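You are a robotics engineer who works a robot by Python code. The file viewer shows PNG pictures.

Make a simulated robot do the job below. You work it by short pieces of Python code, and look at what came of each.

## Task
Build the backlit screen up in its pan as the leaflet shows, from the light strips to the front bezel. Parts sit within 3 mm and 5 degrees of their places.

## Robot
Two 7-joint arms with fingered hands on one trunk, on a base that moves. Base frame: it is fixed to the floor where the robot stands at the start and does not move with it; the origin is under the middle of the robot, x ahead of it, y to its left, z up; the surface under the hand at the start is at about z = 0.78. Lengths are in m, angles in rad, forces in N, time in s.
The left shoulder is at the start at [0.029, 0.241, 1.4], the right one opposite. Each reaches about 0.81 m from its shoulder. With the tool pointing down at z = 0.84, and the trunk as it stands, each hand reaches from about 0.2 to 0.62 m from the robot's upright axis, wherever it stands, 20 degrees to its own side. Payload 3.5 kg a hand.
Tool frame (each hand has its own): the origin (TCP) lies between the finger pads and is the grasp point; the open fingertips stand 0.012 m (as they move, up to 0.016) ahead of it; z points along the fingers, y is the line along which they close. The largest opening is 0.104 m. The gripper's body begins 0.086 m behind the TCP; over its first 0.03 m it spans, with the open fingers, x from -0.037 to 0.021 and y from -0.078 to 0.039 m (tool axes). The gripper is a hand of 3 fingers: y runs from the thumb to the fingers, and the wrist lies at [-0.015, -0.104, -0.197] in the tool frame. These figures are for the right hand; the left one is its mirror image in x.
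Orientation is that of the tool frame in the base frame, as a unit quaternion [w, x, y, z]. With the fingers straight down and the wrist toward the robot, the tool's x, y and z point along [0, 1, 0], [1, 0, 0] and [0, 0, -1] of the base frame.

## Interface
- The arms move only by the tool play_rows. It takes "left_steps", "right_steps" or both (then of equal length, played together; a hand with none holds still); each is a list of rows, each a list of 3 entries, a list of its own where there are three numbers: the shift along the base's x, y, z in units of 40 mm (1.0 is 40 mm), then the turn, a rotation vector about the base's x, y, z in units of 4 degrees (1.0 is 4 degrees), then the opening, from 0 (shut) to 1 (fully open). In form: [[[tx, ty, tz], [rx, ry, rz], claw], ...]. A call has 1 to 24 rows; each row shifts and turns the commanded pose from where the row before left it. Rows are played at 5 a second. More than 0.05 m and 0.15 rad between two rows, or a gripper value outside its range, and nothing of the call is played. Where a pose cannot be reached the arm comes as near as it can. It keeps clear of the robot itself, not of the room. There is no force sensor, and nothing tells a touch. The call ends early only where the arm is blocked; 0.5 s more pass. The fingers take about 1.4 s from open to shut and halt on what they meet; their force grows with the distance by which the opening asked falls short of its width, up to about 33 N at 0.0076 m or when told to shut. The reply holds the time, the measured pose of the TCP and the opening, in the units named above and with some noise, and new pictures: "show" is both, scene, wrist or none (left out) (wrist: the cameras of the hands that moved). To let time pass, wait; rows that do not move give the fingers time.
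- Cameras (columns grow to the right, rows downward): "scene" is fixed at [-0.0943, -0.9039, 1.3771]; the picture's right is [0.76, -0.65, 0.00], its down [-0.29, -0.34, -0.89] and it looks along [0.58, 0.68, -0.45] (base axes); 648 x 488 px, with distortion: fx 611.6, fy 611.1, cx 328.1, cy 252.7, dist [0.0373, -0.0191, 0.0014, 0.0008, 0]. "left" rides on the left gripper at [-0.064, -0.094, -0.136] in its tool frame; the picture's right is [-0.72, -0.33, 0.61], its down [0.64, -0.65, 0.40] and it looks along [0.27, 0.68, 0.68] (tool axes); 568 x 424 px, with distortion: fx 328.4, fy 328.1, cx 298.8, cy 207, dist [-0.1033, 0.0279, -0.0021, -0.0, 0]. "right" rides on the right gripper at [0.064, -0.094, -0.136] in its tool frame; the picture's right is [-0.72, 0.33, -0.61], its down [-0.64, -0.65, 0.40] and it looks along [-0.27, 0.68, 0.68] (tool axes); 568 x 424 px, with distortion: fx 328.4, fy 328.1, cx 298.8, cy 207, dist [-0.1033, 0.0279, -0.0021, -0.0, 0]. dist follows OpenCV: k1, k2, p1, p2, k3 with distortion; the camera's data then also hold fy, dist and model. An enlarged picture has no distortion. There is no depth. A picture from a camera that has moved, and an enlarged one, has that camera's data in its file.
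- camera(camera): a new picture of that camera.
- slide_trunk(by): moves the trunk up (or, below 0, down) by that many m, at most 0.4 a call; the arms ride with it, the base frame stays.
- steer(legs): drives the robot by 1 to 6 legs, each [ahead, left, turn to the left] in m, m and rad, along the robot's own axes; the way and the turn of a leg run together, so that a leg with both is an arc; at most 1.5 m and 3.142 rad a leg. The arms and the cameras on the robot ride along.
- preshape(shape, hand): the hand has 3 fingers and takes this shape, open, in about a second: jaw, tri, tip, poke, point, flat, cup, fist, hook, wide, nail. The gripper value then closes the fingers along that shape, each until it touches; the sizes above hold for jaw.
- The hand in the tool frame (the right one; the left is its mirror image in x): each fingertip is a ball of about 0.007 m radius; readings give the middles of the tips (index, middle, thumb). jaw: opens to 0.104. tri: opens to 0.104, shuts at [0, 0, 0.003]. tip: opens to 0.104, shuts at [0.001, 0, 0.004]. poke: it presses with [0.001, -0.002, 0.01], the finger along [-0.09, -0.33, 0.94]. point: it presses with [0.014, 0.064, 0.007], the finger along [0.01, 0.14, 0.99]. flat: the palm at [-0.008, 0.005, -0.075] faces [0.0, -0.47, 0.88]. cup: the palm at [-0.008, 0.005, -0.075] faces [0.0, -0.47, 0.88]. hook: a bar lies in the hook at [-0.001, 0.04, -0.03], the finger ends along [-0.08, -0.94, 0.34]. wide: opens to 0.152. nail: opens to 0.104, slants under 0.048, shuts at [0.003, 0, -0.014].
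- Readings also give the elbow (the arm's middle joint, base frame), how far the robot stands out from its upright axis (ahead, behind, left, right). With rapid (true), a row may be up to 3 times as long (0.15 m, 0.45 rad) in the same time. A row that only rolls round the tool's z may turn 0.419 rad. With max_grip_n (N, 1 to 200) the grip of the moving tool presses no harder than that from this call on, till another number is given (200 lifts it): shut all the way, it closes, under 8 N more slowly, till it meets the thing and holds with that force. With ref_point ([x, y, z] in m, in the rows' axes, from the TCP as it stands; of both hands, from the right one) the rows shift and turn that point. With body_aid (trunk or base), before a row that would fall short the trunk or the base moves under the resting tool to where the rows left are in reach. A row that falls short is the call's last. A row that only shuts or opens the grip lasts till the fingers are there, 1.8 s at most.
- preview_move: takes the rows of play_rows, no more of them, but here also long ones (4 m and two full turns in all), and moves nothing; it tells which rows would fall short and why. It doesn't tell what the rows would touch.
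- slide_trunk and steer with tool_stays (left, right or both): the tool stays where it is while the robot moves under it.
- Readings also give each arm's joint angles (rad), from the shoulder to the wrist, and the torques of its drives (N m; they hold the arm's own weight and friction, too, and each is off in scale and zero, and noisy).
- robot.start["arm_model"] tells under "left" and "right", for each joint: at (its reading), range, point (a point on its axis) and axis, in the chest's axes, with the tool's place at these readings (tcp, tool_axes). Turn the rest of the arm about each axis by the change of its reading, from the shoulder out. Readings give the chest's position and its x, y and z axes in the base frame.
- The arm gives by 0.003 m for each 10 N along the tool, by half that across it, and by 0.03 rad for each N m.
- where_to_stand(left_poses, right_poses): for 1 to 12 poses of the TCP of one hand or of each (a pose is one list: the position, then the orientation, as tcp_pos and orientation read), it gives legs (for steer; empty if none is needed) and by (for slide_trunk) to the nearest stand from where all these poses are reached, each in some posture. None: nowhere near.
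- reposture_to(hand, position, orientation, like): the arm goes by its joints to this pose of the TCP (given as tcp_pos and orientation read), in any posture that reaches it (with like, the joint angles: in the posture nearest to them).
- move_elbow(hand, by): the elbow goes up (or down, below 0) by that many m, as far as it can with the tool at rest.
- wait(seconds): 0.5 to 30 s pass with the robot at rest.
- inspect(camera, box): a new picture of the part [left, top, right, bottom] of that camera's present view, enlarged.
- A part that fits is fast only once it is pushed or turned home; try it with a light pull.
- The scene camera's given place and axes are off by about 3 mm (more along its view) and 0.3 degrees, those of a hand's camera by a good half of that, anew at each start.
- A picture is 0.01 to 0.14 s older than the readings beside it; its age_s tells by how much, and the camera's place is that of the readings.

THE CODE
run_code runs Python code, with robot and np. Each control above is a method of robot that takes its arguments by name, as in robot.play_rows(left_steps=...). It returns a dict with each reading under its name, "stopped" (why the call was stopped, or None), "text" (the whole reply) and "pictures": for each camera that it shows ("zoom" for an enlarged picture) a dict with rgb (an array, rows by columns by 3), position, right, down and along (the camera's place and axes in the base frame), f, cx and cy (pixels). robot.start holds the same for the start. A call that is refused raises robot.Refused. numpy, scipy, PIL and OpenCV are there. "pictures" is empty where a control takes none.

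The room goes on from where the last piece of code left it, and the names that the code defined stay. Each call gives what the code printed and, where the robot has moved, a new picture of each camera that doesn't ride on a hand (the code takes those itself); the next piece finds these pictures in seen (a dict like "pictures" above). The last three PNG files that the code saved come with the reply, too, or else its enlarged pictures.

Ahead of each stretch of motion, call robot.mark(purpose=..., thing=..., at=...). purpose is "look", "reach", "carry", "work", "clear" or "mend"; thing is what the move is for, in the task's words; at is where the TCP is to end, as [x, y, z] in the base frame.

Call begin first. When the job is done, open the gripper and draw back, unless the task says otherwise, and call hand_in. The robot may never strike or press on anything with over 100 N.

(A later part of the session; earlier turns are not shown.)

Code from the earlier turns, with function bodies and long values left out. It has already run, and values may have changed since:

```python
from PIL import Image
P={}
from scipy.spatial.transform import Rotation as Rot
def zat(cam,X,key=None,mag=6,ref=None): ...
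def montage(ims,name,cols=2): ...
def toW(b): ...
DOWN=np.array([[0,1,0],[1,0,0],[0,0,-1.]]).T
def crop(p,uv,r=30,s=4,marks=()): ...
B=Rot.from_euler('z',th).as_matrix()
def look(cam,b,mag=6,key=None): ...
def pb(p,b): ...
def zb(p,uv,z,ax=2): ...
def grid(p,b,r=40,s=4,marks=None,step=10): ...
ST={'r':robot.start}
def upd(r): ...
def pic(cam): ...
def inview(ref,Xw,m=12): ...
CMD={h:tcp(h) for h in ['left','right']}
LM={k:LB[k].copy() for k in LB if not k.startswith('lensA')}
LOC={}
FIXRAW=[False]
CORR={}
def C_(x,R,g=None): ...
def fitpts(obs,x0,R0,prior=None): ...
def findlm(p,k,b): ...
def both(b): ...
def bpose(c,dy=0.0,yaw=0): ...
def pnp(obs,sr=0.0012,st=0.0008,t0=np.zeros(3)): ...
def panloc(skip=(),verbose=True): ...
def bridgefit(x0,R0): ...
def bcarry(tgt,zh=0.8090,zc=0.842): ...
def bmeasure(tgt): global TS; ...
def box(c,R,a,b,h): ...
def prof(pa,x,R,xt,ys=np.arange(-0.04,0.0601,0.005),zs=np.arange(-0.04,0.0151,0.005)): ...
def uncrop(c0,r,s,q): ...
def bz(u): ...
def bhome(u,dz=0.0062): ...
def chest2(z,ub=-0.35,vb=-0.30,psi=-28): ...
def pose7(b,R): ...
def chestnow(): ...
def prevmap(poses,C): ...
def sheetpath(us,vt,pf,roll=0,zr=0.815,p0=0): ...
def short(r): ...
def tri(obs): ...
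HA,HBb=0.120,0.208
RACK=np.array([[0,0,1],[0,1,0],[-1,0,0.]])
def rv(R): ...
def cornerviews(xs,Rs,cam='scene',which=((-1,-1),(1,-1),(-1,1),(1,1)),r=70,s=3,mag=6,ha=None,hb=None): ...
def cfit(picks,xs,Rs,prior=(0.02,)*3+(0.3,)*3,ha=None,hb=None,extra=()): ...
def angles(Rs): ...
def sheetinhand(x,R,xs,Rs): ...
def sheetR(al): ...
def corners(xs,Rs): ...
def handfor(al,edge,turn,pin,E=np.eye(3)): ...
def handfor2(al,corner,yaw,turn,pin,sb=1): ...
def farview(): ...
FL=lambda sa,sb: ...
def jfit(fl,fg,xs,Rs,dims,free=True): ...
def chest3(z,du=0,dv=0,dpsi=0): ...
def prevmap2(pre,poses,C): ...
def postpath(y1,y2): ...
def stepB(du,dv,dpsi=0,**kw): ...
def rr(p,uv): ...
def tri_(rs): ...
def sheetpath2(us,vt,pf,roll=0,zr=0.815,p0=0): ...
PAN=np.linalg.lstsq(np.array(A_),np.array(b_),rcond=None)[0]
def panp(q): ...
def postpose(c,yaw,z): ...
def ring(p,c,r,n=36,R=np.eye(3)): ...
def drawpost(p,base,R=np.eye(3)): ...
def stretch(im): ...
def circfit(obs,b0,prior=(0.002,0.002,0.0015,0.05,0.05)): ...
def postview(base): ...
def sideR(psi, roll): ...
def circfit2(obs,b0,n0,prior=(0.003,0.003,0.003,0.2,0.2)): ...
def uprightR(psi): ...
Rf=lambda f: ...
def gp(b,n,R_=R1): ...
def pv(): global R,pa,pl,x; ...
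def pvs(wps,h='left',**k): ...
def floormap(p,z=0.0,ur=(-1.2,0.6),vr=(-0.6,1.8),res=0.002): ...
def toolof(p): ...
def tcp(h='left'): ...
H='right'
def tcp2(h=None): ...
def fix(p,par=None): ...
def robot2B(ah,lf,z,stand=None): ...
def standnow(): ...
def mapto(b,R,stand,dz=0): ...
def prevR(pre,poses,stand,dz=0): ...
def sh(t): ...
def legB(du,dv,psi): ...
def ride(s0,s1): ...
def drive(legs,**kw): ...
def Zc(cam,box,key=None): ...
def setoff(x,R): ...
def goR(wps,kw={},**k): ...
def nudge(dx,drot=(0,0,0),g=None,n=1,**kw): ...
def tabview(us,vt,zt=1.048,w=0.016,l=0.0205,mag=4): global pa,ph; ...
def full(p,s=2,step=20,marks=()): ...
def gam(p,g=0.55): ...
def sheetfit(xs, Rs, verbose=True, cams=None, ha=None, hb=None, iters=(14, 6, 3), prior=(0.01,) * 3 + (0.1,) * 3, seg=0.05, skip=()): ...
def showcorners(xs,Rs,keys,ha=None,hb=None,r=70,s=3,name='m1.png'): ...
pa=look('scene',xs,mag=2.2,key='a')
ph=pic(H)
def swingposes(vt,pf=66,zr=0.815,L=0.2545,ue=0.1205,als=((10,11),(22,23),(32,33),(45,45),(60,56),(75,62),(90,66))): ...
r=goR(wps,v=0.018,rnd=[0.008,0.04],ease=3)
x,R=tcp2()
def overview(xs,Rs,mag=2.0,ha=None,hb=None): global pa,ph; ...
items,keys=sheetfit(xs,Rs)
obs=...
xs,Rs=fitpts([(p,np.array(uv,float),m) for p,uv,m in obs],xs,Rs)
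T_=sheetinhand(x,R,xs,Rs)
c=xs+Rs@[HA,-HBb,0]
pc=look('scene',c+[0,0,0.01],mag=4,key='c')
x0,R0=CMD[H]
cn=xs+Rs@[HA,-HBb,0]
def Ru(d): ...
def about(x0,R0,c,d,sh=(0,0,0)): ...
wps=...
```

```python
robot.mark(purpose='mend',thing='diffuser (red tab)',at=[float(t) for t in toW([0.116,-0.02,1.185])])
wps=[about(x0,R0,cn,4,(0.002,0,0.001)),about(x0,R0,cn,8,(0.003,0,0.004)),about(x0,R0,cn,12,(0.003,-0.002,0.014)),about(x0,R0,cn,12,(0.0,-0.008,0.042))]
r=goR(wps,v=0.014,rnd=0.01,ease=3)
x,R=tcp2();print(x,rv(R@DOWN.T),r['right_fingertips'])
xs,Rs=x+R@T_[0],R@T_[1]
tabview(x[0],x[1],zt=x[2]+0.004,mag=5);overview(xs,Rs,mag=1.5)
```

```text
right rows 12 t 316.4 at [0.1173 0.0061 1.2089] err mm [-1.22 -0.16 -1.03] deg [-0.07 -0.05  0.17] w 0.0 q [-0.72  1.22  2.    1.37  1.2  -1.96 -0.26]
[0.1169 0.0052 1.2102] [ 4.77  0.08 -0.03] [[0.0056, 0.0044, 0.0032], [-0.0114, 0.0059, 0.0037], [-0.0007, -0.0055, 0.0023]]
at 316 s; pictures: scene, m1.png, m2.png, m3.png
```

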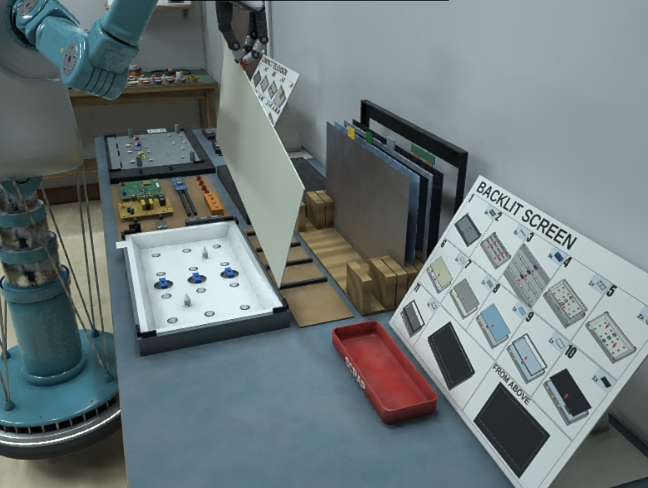

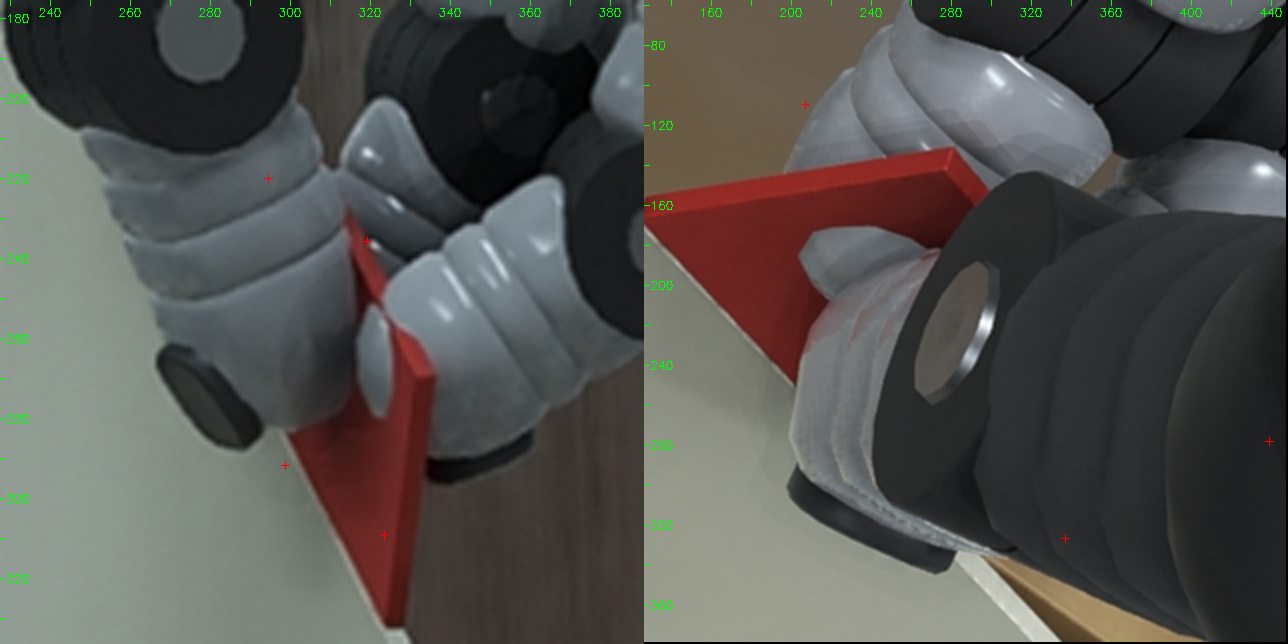

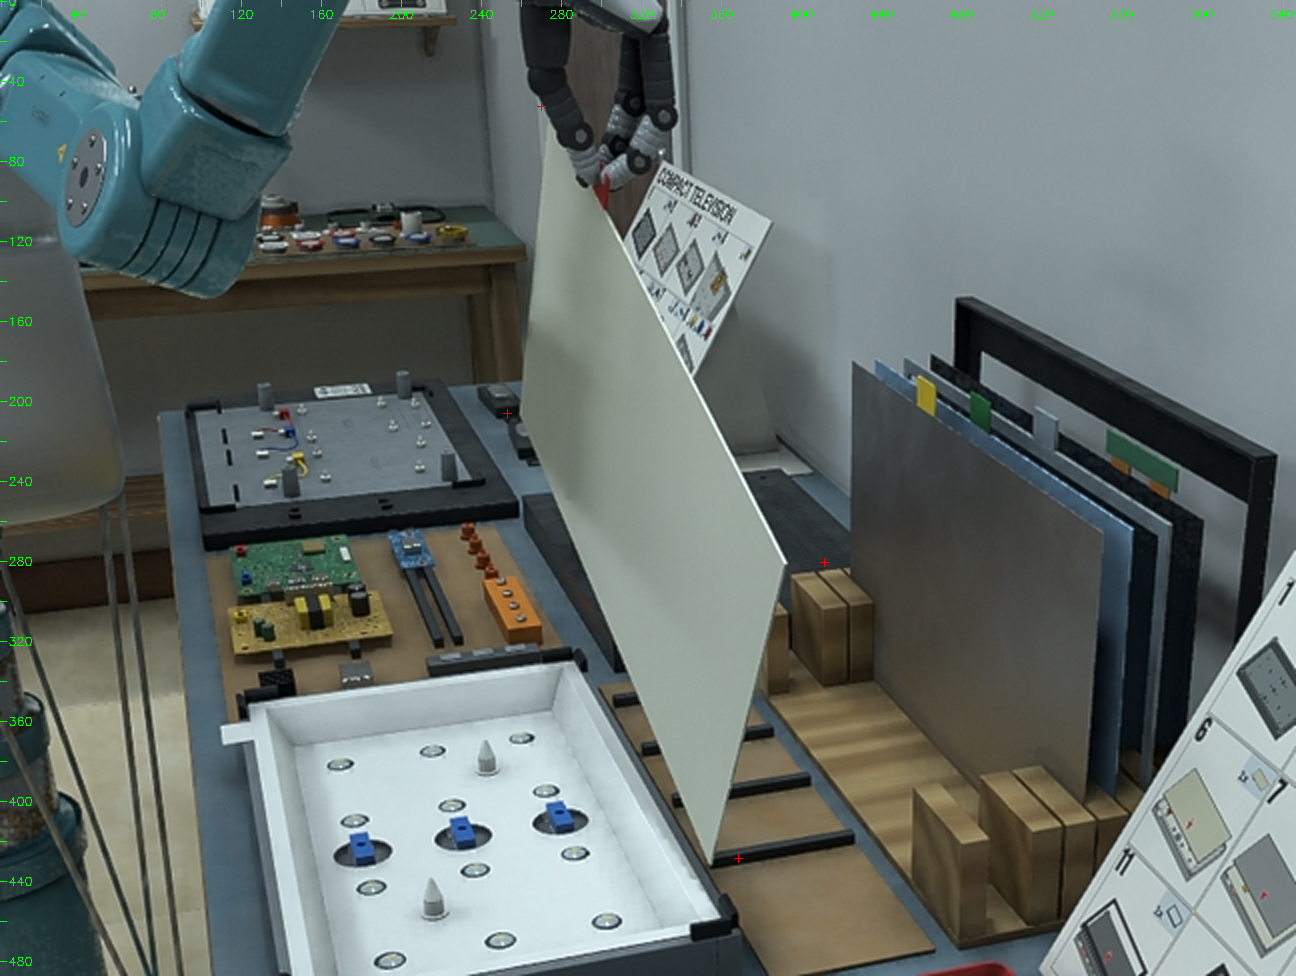

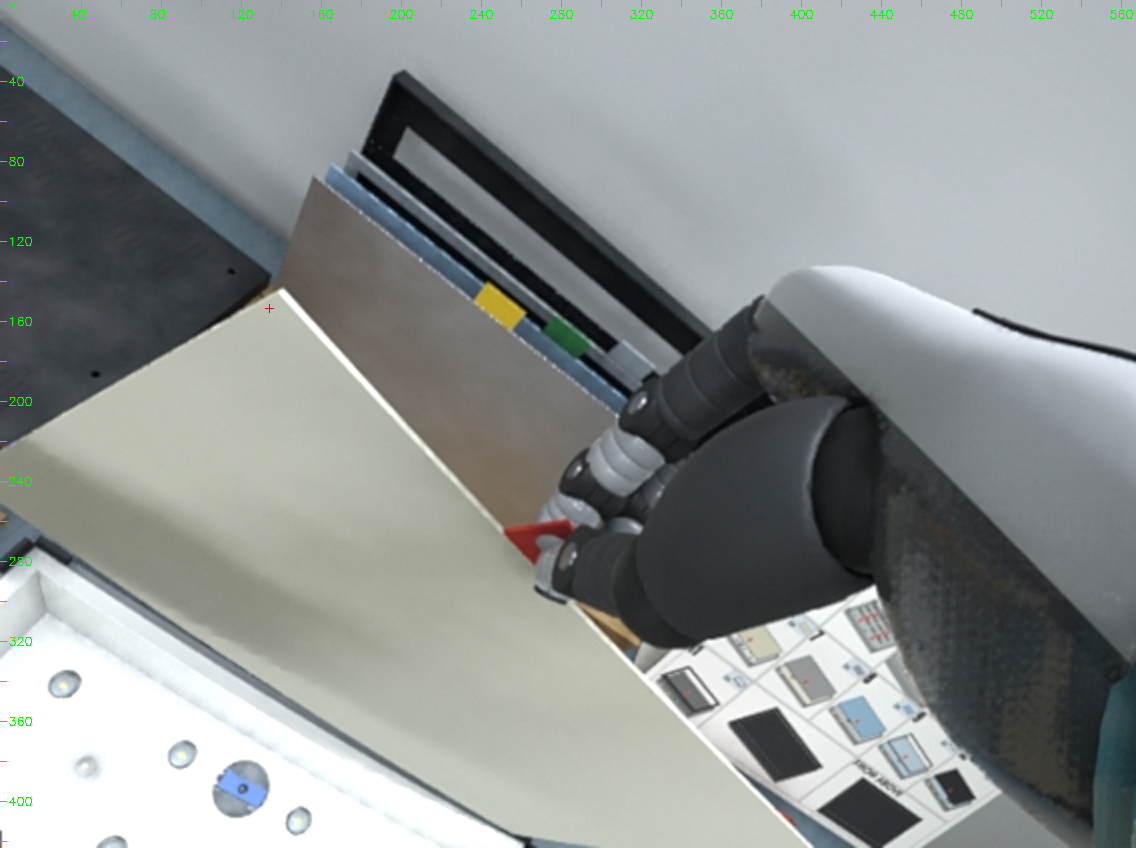

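```python
obs=[(pa,(392.5,283),[-HA,-HBb,0]),(pa,(355,432),[HA,-HBb,0]),(pa,(261.5,200),[HA,HBb,0]),(ph,(140,145),[-HA,HBb,0])]
xs,Rs=fitpts([(p,np.array(uv,float),m) for p,uv,m in obs],xs,Rs)
T_=sheetinhand(x,R,xs,Rs);corners(xs,Rs)
items,keys=sheetfit(xs,Rs);showcorners(xs,Rs,keys,r=50,s=4)
```

```text
fit res mm [2.   3.02 2.43 1.86]
sheet [ 0.1159 -0.0403  1.039 ] (np.float64(-3.56), array([25.61, -1.15,  3.54])) pinch in sheet mm [-131.6  113.4    0.8] turn in hand [20.72  2.44  4.27]
(-1, -1) [ 0.136  -0.2788  1.0576]
(1, -1) [ 0.1225 -0.1761  0.8411]
(-1, 1) [0.1093 0.0955 1.237 ]
(1, 1) [0.0959 0.1983 1.0205]
at 316 s; pictures: m1.png
```

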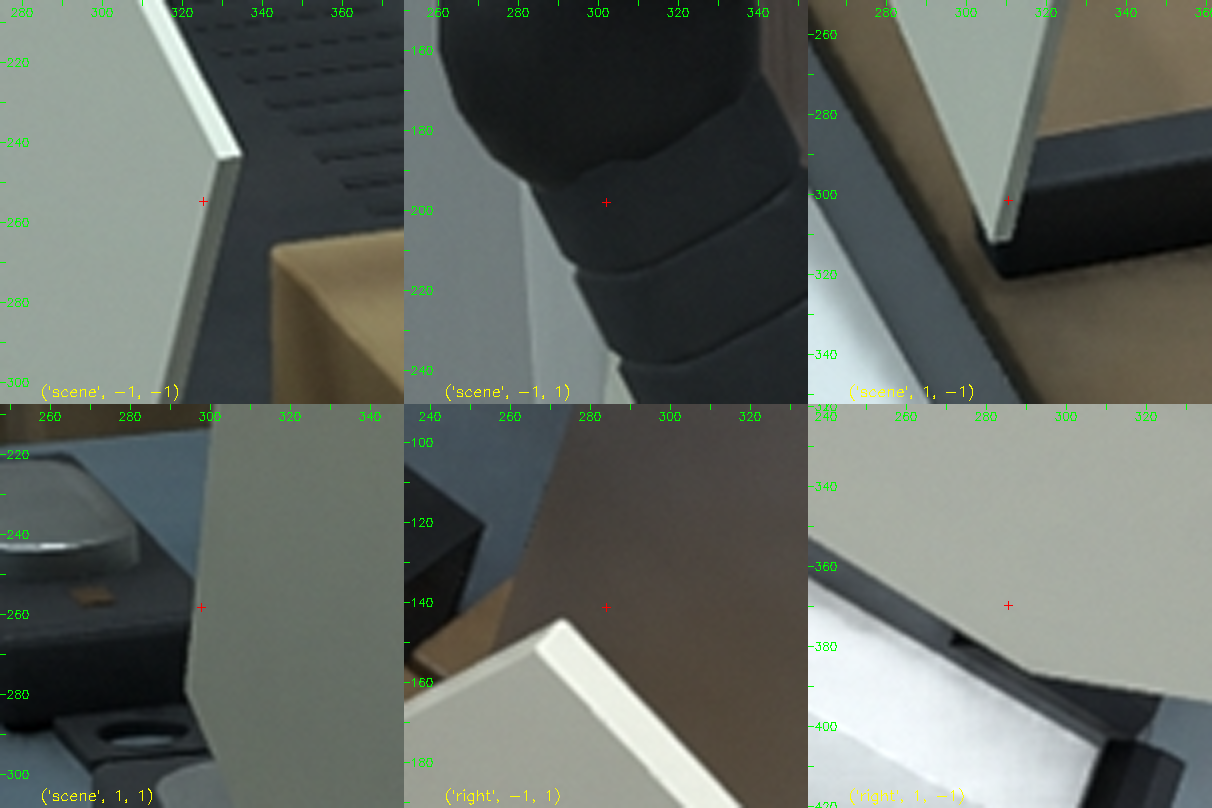

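```python
picks={('scene',-1,-1):(329,244),('scene',1,-1):(307,312),('scene',1,1):(294,279),('right',-1,1):(266.5,151.5),('right',1,-1):(291,387)}
xs,Rs=cfit(picks,xs,Rs);T_=sheetinhand(x,R,xs,Rs);corners(xs,Rs)
print(tri([(P[('scene',1,-1)],(307,312)),(P[('right',1,-1)],(291,387))]))
def panloc(skip=(),verbose=True):
    FIXRAW[0]=True
    try:
        ref=pic(H);v=[];ims=[];nm=[];x,R=toolof(ref);t0=0.5*(np.array(ST['r'][H+'_tcp_pos'])-toW(x))
        for k,b in list(LM.items()):
            if k in skip:continue
            Xw=toW(b)
            if not inview(ref,Xw):continue
            p=zat(H,Xw,ref=ref,mag=6);uv=findlm(p,k,b)
            if uv is not None:v.append((p,uv,Xw));nm.append(k);ims.append(crop(p,uv,50,2,[uv,pb(p,b)]))
        res=np.zeros(1)
        if len(v)==0:c=np.r_[t0,0,0,0];x=x+t0@B
        else:
            x,R,res,c=pnp(v,t0=t0)
    finally:FIXRAW[0]=False
    CORR[tuple(ref['position'])]=c;LOC.update(x=x,R=R,c=c,ims=ims,n=len(v),res=res)
    if verbose:print('loc',nm,'res',res.round(2),x,rv(R@DOWN.T),'corr',(c*1000).round(2))
    return x,R
x,R=panloc();montage(LOC['ims'],'m1.png',cols=4)
xs,Rs=cfit(picks,xs,Rs);T_=sheetinhand(x,R,xs,Rs);corners(xs,Rs)
print(tri([(P[('scene',1,-1)],(307,312)),(P[('right',1,-1)],(291,387))]))
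```

```text
fit res mm [0.75 0.81 0.34 0.45 1.15]
sheet [ 0.1147 -0.0421  1.0369] (np.float64(-4.58), array([24.47, -1.14,  3.41])) pinch in sheet mm [-135.1  113.3   -0.6] turn in hand [19.55  3.46  4.28]
(-1, -1) [ 0.1363 -0.2801  1.0601]
(1, -1) [ 0.1188 -0.1819  0.8418]
(-1, 1) [0.1106 0.0978 1.232 ]
(1, 1) [0.0931 0.196  1.0137]
(array([ 0.1188, -0.1818,  0.8412]), np.float64(1.7754276725140345))
loc ['farR_L', 'farL_L', 'farL_R'] res [0.08 0.09 0.01] [0.1177 0.0042 1.209 ] [4.7  0.04 0.01] corr [-0.38 -1.77 -0.01 -1.29 -0.26  0.64]
fit res mm [0.61 0.27 0.12 0.48 0.58]
sheet [ 0.1144 -0.044   1.0378] (np.float64(-4.47), array([24.47, -1.14,  3.43])) pinch in sheet mm [-133.   113.2    0.9] turn in hand [19.62  3.38  4.23]
(-1, -1) [ 0.1359 -0.2821  1.061 ]
(1, -1) [ 0.1188 -0.1839  0.8426]
(-1, 1) [0.11   0.0958 1.2329]
(1, 1) [0.0929 0.194  1.0146]
(array([ 0.1188, -0.1836,  0.8423]), np.float64(0.6744823281758667))
at 316 s; pictures: m1.png
```

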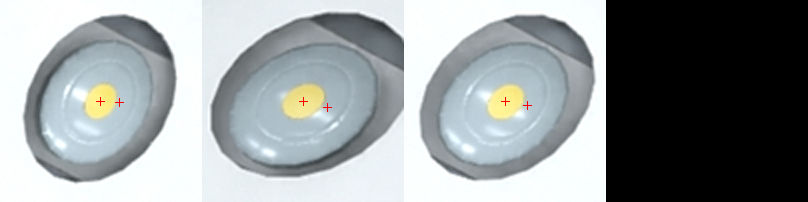

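```python
def pancheck():
    ref=pic('scene');o=[]
    for k,b in LM.items():
        p=zat('scene',toW(b),ref=ref);uv=findlm(p,k,b)
        if uv is None:continue
        d=zb(p,uv,b[2])-b;o.append(np.r_[b[:2],d[:2]*1000]);print(k,np.round(b,4),(d[:2]*1000).round(2))
    return np.array(o)
o=pancheck();print(PAN)
a=look('scene',panp([0.118,-0.205,0.818]),key='c');mk=[panp([0.127,-0.215,0.8137]),panp([0.127,-0.215,0.779]),panp([0.0974,-0.209,0.8137]),panp([0.1214,-0.185,0.8137]),panp([0.1214,-0.185,0.8185])]
b=look('scene',panp([-0.118,-0.205,0.818]),key='d');mk2=[panp([-0.127,-0.215,0.8137]),panp([-0.127,-0.215,0.779])]
montage([grid(a,panp([0.118,-0.205,0.808]),110,3,marks=[pb(a,m) for m in mk]),grid(b,panp([-0.118,-0.205,0.808]),110,3,marks=[pb(b,m) for m in mk2])],'m1.png')
```

```text
farR_L [ 0.0651 -0.0479  0.7909] [-0.12  0.01]
farR_R [ 0.0656 -0.138   0.7909] [-0.09  0.31]
midR_L [ 0.001  -0.0482  0.7909] [-0.11  0.06]
midR_R [ 0.001  -0.1382  0.7909] [-0.16  0.2 ]
nearR_L [-0.0648 -0.0484  0.7909] [ 0.14 -0.14]
nearR_R [-0.0643 -0.1383  0.7909] [ 0.08 -0.16]
farL_L [0.0648 0.1356 0.7909] [ 0.02 -0.12]
farL_R [0.0651 0.0457 0.7909] [0.05 0.14]
nearL_R [-0.0646  0.046   0.7909] [0.16 0.03]
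midL_L [0.0006 0.1356 0.7909] [ 0.   -0.32]
midL_R [0.0003 0.0455 0.7909] [-0.04 -0.18]
[ 0.0006 -0.001   0.0012]
at 316 s; pictures: m1.png
```

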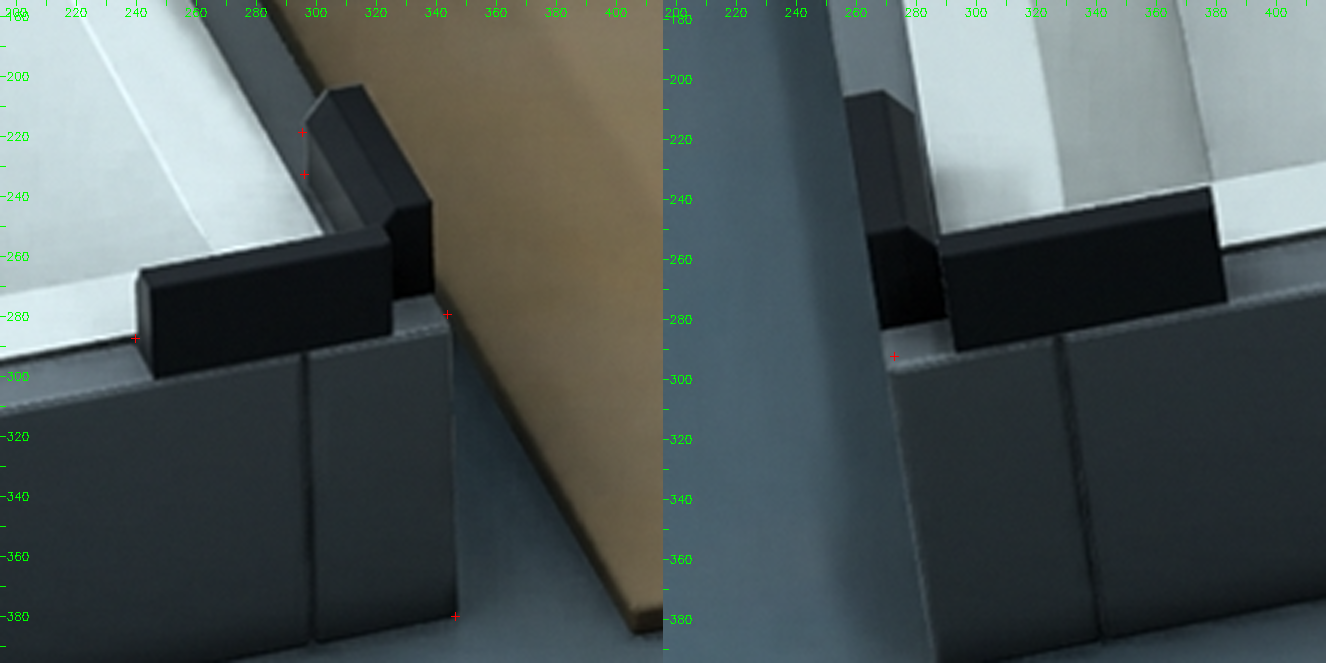

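```python
setoff(x,R)
def handof(xs_,Rs_,T_):
    Rh=Rs_@T_[1].T;return xs_-Rh@T_[0],Rh
def sheetat(corner,th,al=0,yaw=0,sb=-1,ha=None,hb=None):
    Rs_=Rot.from_euler('z',yaw,degrees=True).as_matrix()@Rot.from_euler('y',-al,degrees=True).as_matrix()@Ru(th)@RACK
    return np.array(corner)-Rs_@[ha or HA,sb*(hb or HBb),0],Rs_
print(sheetat([0,0,0],0,22)[1],sheetR(22))
xs_,Rs_=sheetat([0.1150,-0.2055,0.826],24.5);xh,Rh=handof(xs_,Rs_,T_);print(xh,rv(Rh@DOWN.T))
robot.mark(purpose='carry',thing='diffuser (red tab)',at=[float(t) for t in toW([-0.135,0.111,0.818])])
print(pvs([C_(xh,Rh)],h=H,n=5))
r=goR([C_(xh,Rh)],n=6)
x,R=panloc();xs,Rs=x+R@T_[0],R@T_[1]
items,keys=sheetfit(xs,Rs);showcorners(xs,Rs,keys,r=50,s=4)
```

```text
[[ 0.3746  0.      0.9272]
 [ 0.      1.      0.    ]
 [-0.9272  0.      0.3746]] [[ 0.3746  0.      0.9272]
 [ 0.      1.      0.    ]
 [-0.9272  0.      0.3746]]
[ 0.1157 -0.0184  1.1929] [ 4.86 -2.39 -4.83]
(5, 'every row is in reach')
right rows 6 t 318.0 at [ 0.1155 -0.0167  1.1946] err mm [-1.05 -0.36  0.72] deg [ 0.08 -0.29 -0.11] w 0.0 q [-0.71  1.15  1.96  1.38  1.18 -1.87 -0.25]
loc ['farL_R'] res [0.02] [ 0.1156 -0.0178  1.1952] [ 5.03 -2.62 -5.14] corr [-0.34 -0.96  0.55 -0.87 -0.11 -0.06]
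at 318 s; pictures: scene, m1.png
```

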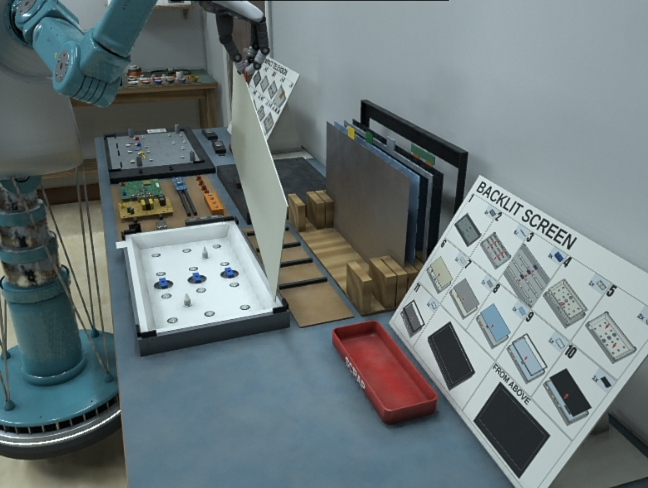

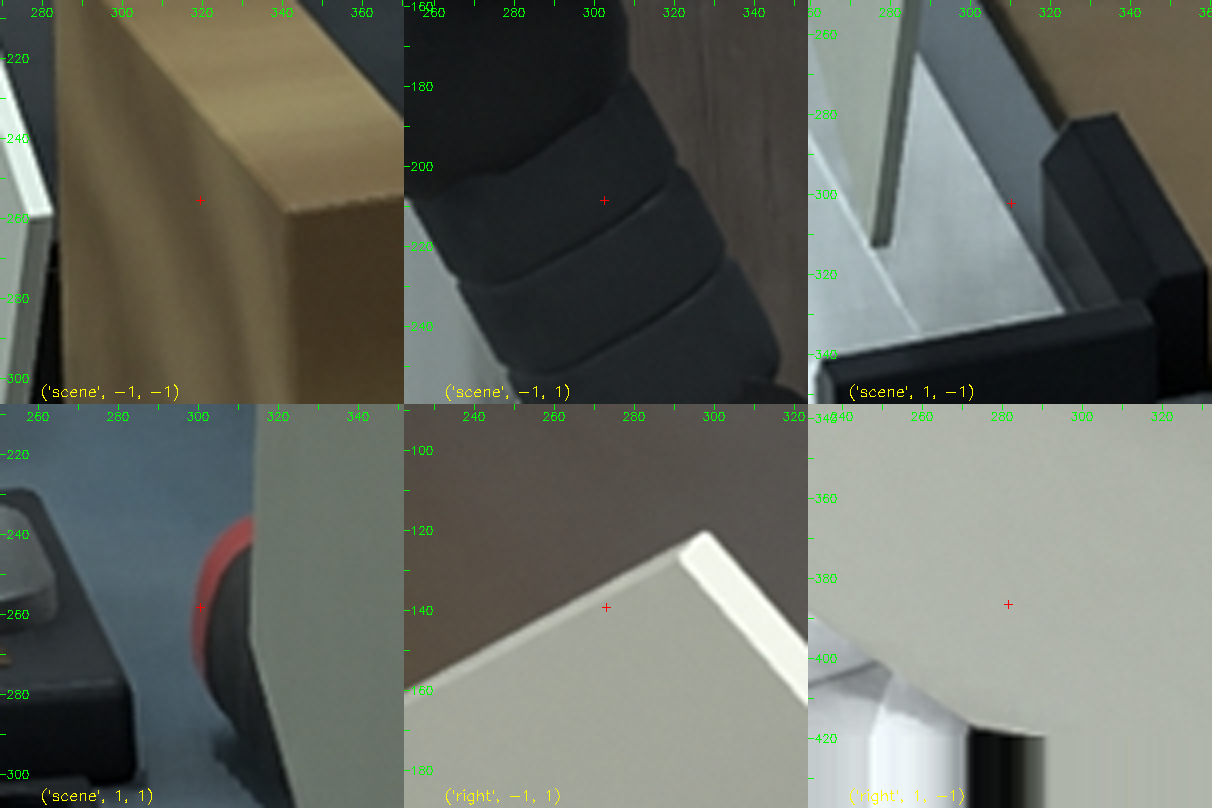

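```python
x,R=panloc();xs,Rs=x+R@T_[0],R@T_[1]
items,keys=sheetfit(xs,Rs);showcorners(xs,Rs,keys,r=50,s=4)
```

```text
loc ['farL_R'] res [0.02] [ 0.1156 -0.0178  1.1952] [ 5.03 -2.62 -5.14] corr [-0.34 -0.96  0.55 -0.87 -0.11 -0.06]
at 318 s; pictures: m1.png
```

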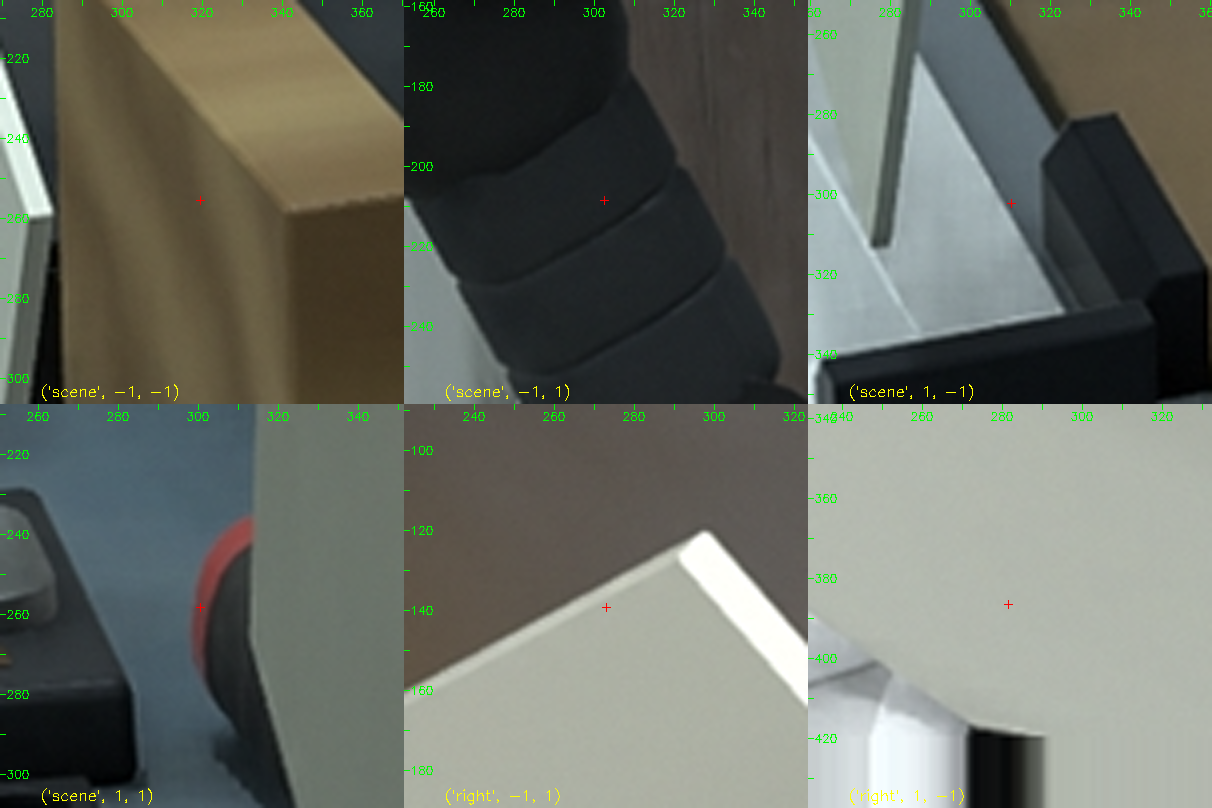

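```python
picks={('scene',-1,-1):(277,259.5),('scene',1,-1):(275.5,313),('scene',1,1):(313,267),('right',-1,1):(291,126.5),('right',1,-1):(272,416.5)}
xs,Rs=cfit(picks,xs,Rs);T_=sheetinhand(x,R,xs,Rs);corners(xs,Rs)
r=upd(robot.wait(seconds=1.0))
x,R=panloc()
items,keys=sheetfit(xs,Rs);showcorners(xs,Rs,keys,r=50,s=4)
```

```text
fit res mm [0.8  0.51 0.46 0.76 0.69]
sheet [ 0.1122 -0.0646  1.0218] (np.float64(0.1), array([24.38,  0.51, -2.31])) pinch in sheet mm [-135.3  113.1   -0.9] turn in hand [19.25  3.97  2.15]
(-1, -1) [ 0.1035 -0.3035  1.0453]
(1, -1) [ 0.1039 -0.2044  0.8267]
(-1, 1) [0.1206 0.0751 1.2169]
(1, 1) [0.121  0.1742 0.9983]
loc ['farL_R'] res [0.02] [ 0.1157 -0.0176  1.1954] [ 5.02 -2.63 -5.11] corr [-0.32 -0.98  0.58 -0.85 -0.17 -0.06]
at 319 s; pictures: scene, m1.png
```

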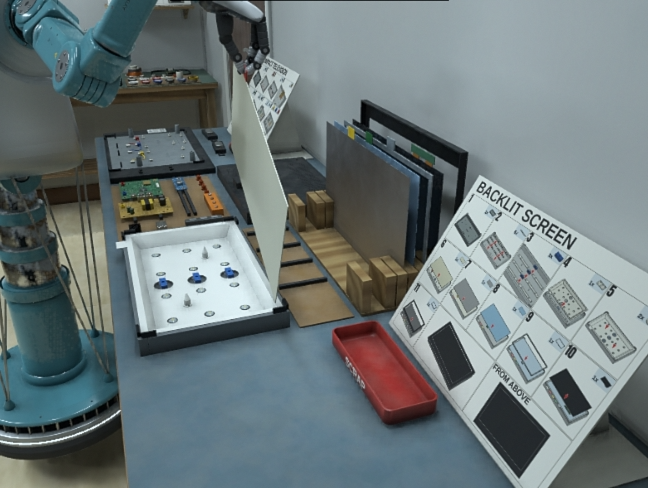

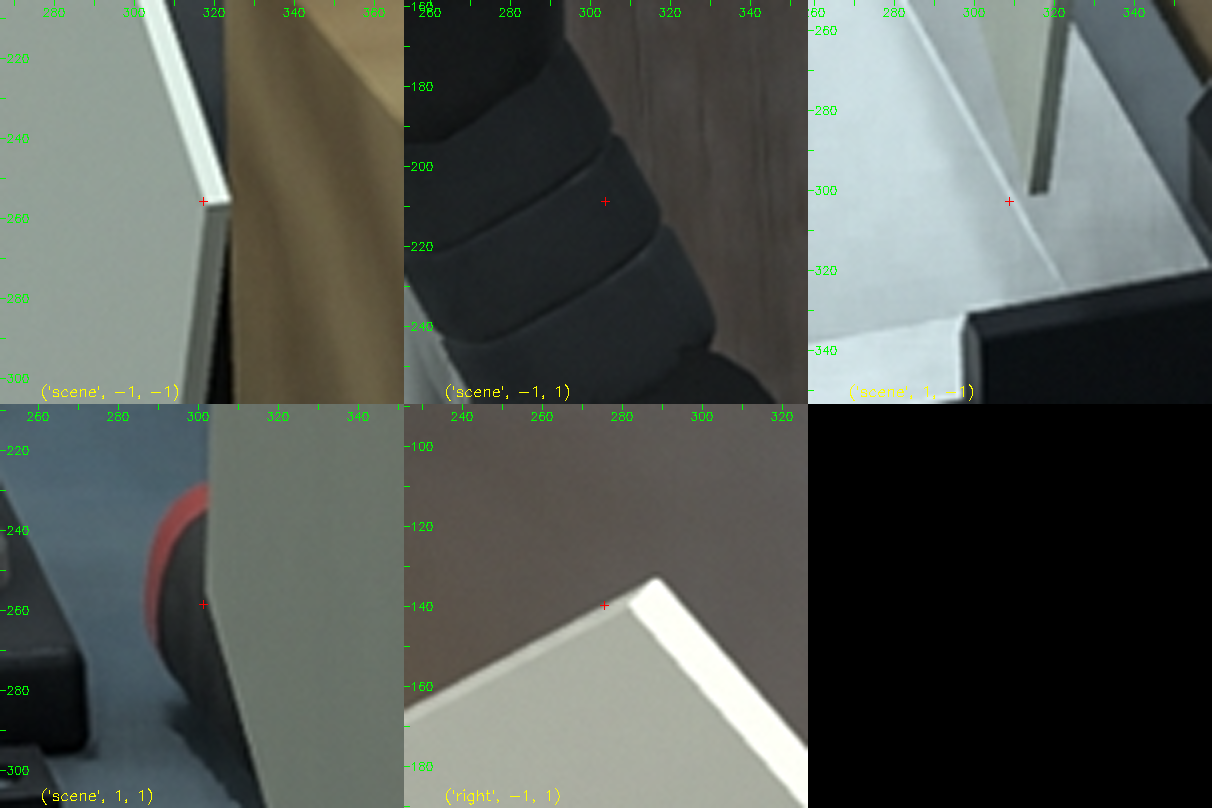

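```python
x0,R0=CMD[H]
r=goR([(x0+[0.0095,-0.0018,-0.001],R0),(x0+[0.0095,-0.0022,-0.0135],R0)],n=6,rnd=0.004)
x,R=panloc();xs,Rs=x+R@T_[0],R@T_[1];corners(xs,Rs)
items,keys=sheetfit(xs,Rs);showcorners(xs,Rs,keys,r=50,s=4)
```

```text
right rows 6 t 320.4 at [ 0.125  -0.0192  1.1808] err mm [-1.05 -0.62  0.45] deg [-0.   -0.31  0.05] w 0.0 q [-0.7   1.13  1.91  1.37  1.18 -1.82 -0.26]
loc ['farL_R'] res [0.01] [ 0.1251 -0.02    1.181 ] [ 4.96 -2.62 -4.98] corr [-0.13 -0.7   0.2  -0.7   0.16 -0.04]
(-1, -1) [ 0.1139 -0.3058  1.0316]
(1, -1) [ 0.114  -0.2071  0.8128]
(-1, 1) [0.1299 0.073  1.2026]
(1, 1) [0.13   0.1718 0.9839]
at 320 s; pictures: scene, m1.png
```

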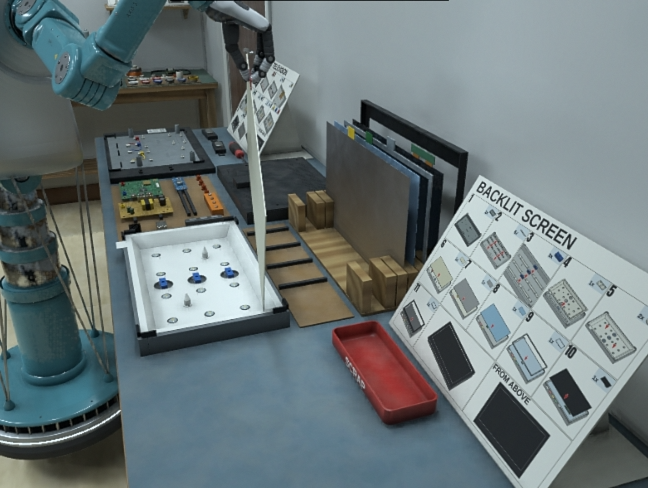

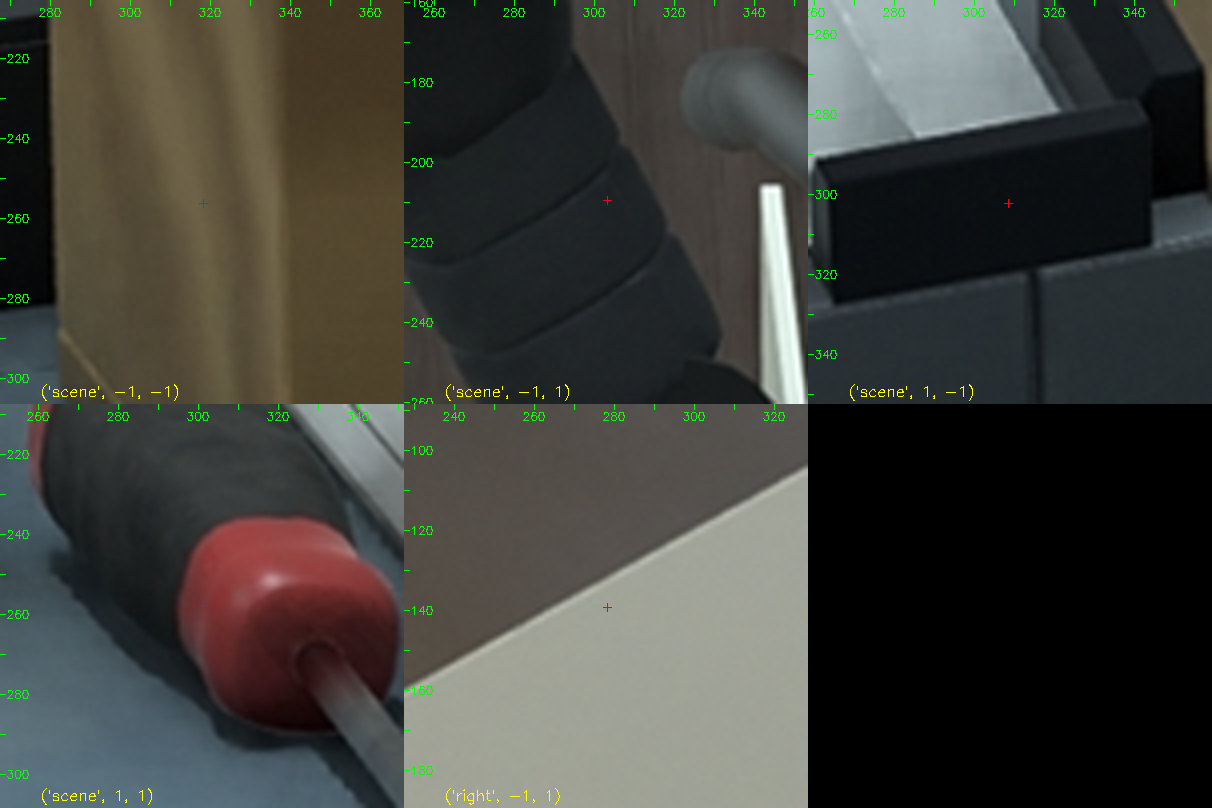

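```python
print(r['right_fingertips'],r['right_grip_width'],r['right_joint torques'])
tabview(x[0],x[1],zt=x[2]+0.004,mag=5);overview(xs,Rs,mag=1.5)
pc=look('scene',[0.09,-0.205,0.82],mag=6,key='c');Image.fromarray(full(pc)).save('m2.png')
```

```text
[[0.0054, 0.0046, 0.0027], [-0.0108, 0.0039, 0.0031], [-0.0003, -0.0046, 0.0027]] 0.0 [-0.68, 10.5, 2.99, 3.54, 0.42, 0.69, -0.05]
at 320 s; pictures: m1.png, m3.png, m2.png
```

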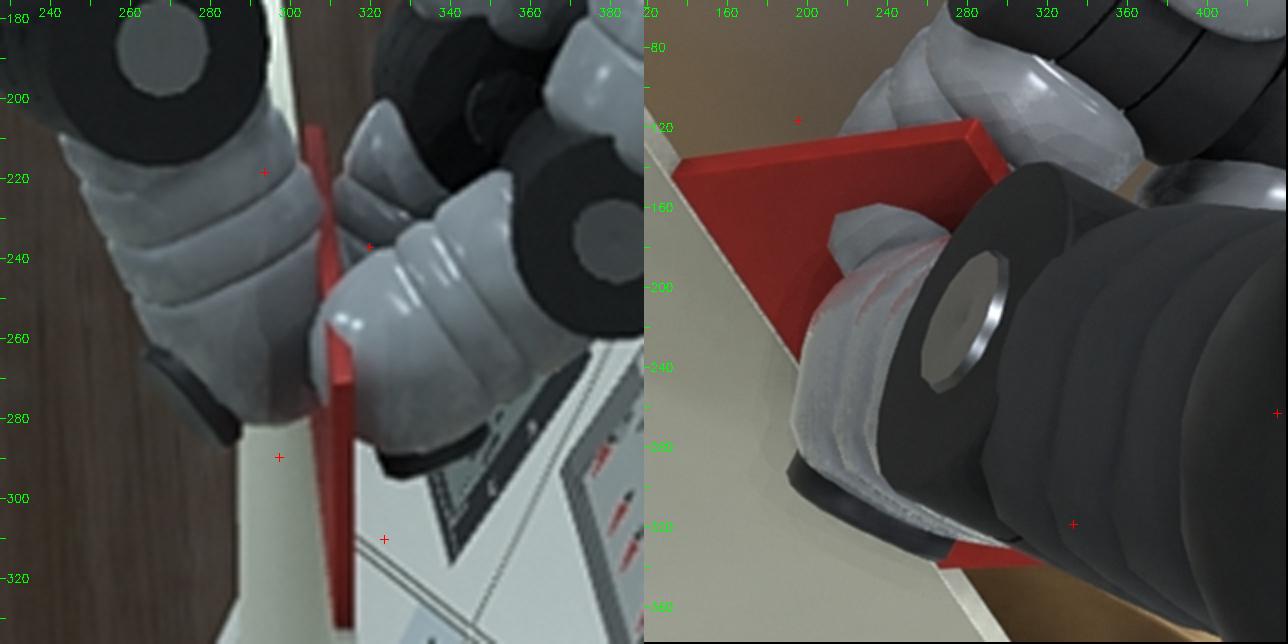

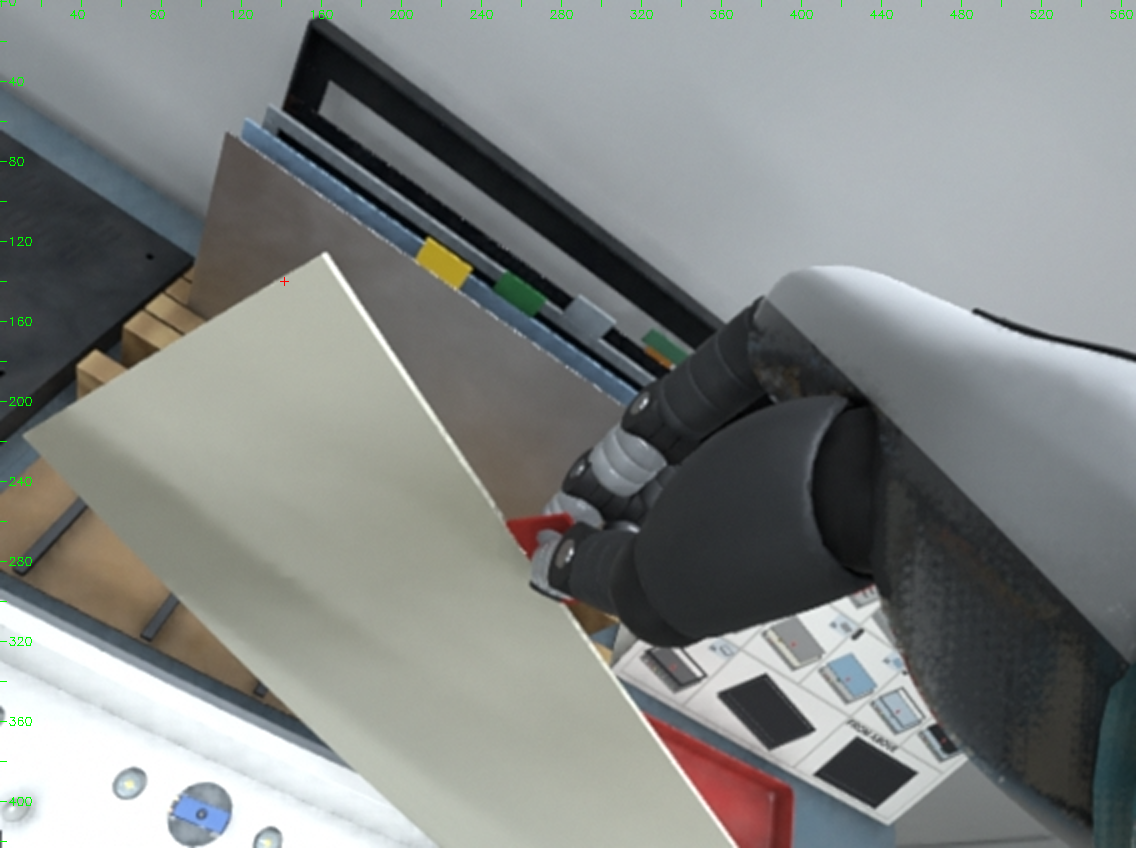

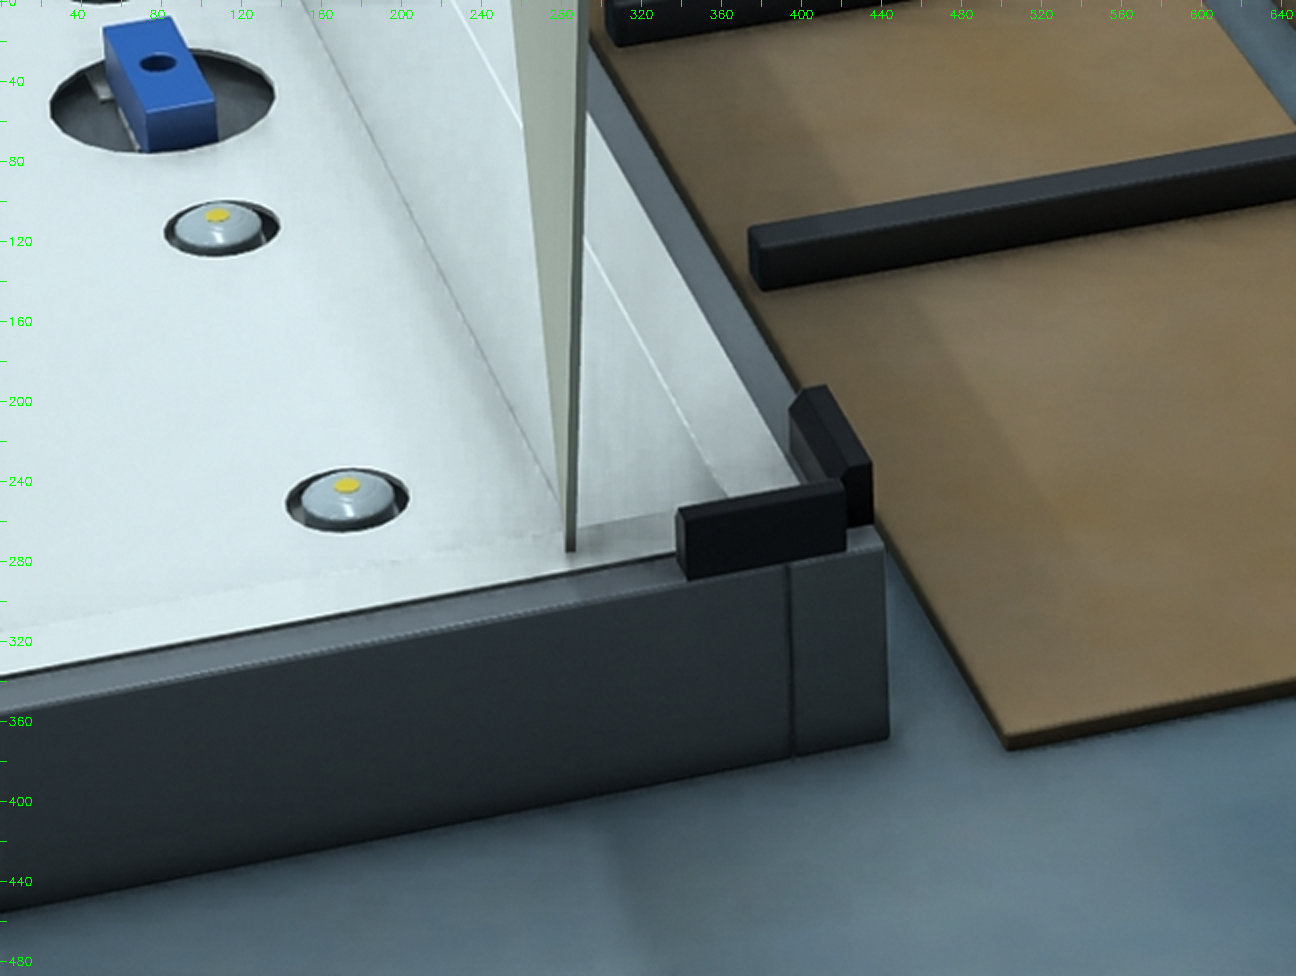

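```python
obs=[(pc,(283,275.5),[HA,-HBb,0]),(P[('scene',-1,1)],(341.7,205.7),[-HA,HBb,0]),(ph,(161,127.5),[-HA,HBb,0]),(ph,(12,218),[HA,HBb,0])]
xs,Rs=fitpts([(p,np.array(uv,float),m) for p,uv,m in obs],xs,Rs)
T_=sheetinhand(x,R,xs,Rs);corners(xs,Rs);print('corner if on flange',zb(pc,(283,275.5),0.815))
items,keys=sheetfit(xs,Rs);showcorners(xs,Rs,keys,r=50,s=4)
```

```text
fit res mm [0.33 0.16 0.28 0.05]
sheet [ 0.1122 -0.0682  1.0098] (np.float64(3.19), array([24.14,  2.29, -9.61])) pinch in sheet mm [-133.4  113.5    0.6] turn in hand [18.67  2.31 -5.85]
(-1, -1) [ 0.0707 -0.3033  1.0356]
(1, -1) [ 0.0829 -0.207   0.8161]
(-1, 1) [0.1415 0.0707 1.2035]
(1, 1) [0.1538 0.1669 0.9839]
corner if on flange [ 0.0832 -0.206   0.815 ]
at 320 s; pictures: m1.png
```

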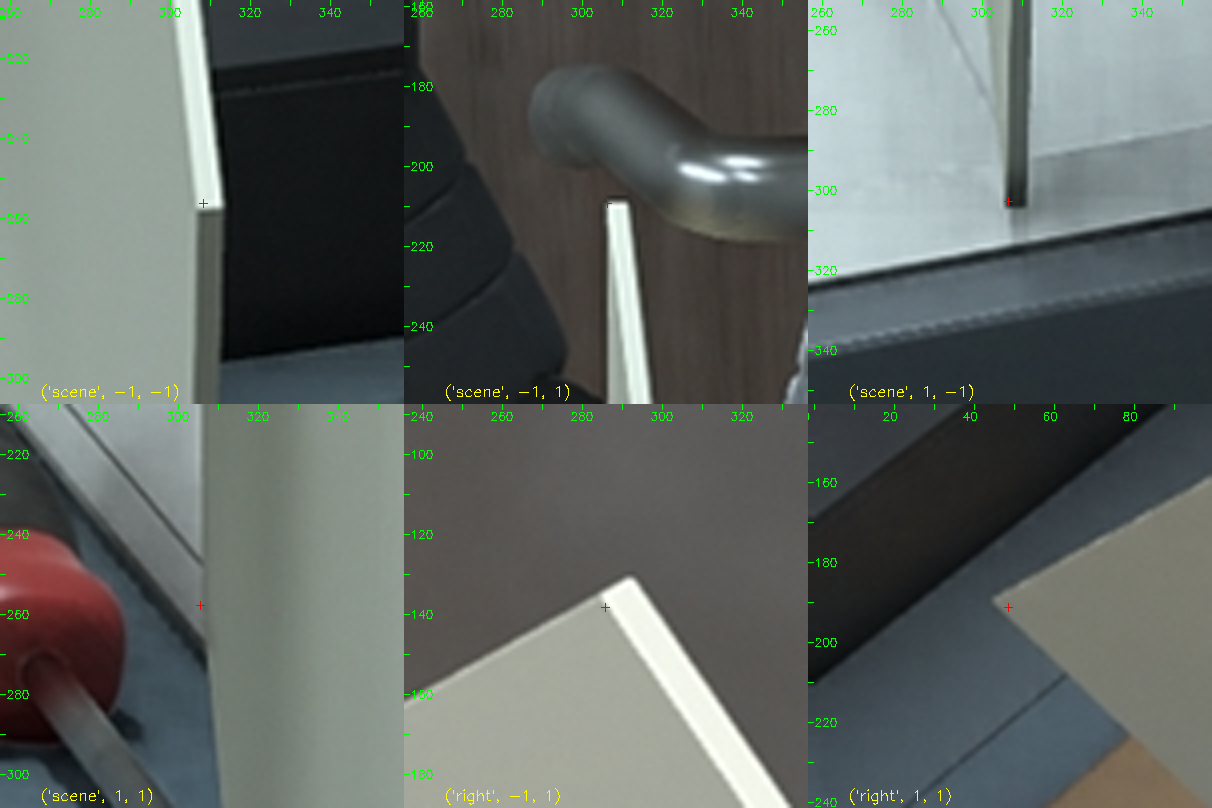

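```python
setoff(x,R);x0,R0=CMD[H]
xs_,Rs_=sheetat([0.1145,-0.2045,0.820],24.1);xh,Rh=handof(xs_,Rs_,T_);print(xh,rv(Rh@DOWN.T))
robot.mark(purpose='mend',thing='diffuser (red tab)',at=[float(t) for t in toW(xh)])
wps=[(x0+[0,0.001,0.005],R0),C_(xh,Rh)]
print(pvs(wps,h=H,n=8,rnd=0.002))
r=goR(wps,n=8,rnd=0.002)
x,R=panloc();xs,Rs=x+R@T_[0],R@T_[1];corners(xs,Rs);print(r['right_fingertips'])
items,keys=sheetfit(xs,Rs);showcorners(xs,Rs,keys,r=50,s=4)
pc=look('scene',[0.1,-0.205,0.82],mag=6,key='c');Image.fromarray(full(pc)).save('m2.png')
```

```text
[ 0.1149 -0.0148  1.1861] [ 5.4  -3.47  5.22]
(8, 'every row is in reach')
right rows 8 t 322.4 at [ 0.1162 -0.0145  1.1856] err mm [ 0.38 -1.14  0.24] deg [ 0.29 -0.35  0.11] w 0.0 q [-0.68  1.16  1.96  1.29  1.25 -1.88 -0.44]
loc ['farL_R'] res [0.01] [ 0.1156 -0.0148  1.1853] [ 5.72 -3.53  5.27] corr [-0.64 -0.03 -0.37 -0.49 -0.28 -0.05]
(-1, -1) [ 0.1157 -0.3017  1.0367]
(1, -1) [ 0.1158 -0.2025  0.8182]
(-1, 1) [0.1151 0.0771 1.2087]
(1, 1) [0.1152 0.1763 0.9901]
[[0.0054, 0.0046, 0.0027], [-0.0114, 0.0037, 0.0031], [-0.0003, -0.0046, 0.0027]]
at 322 s; pictures: scene, m1.png, m2.png
```

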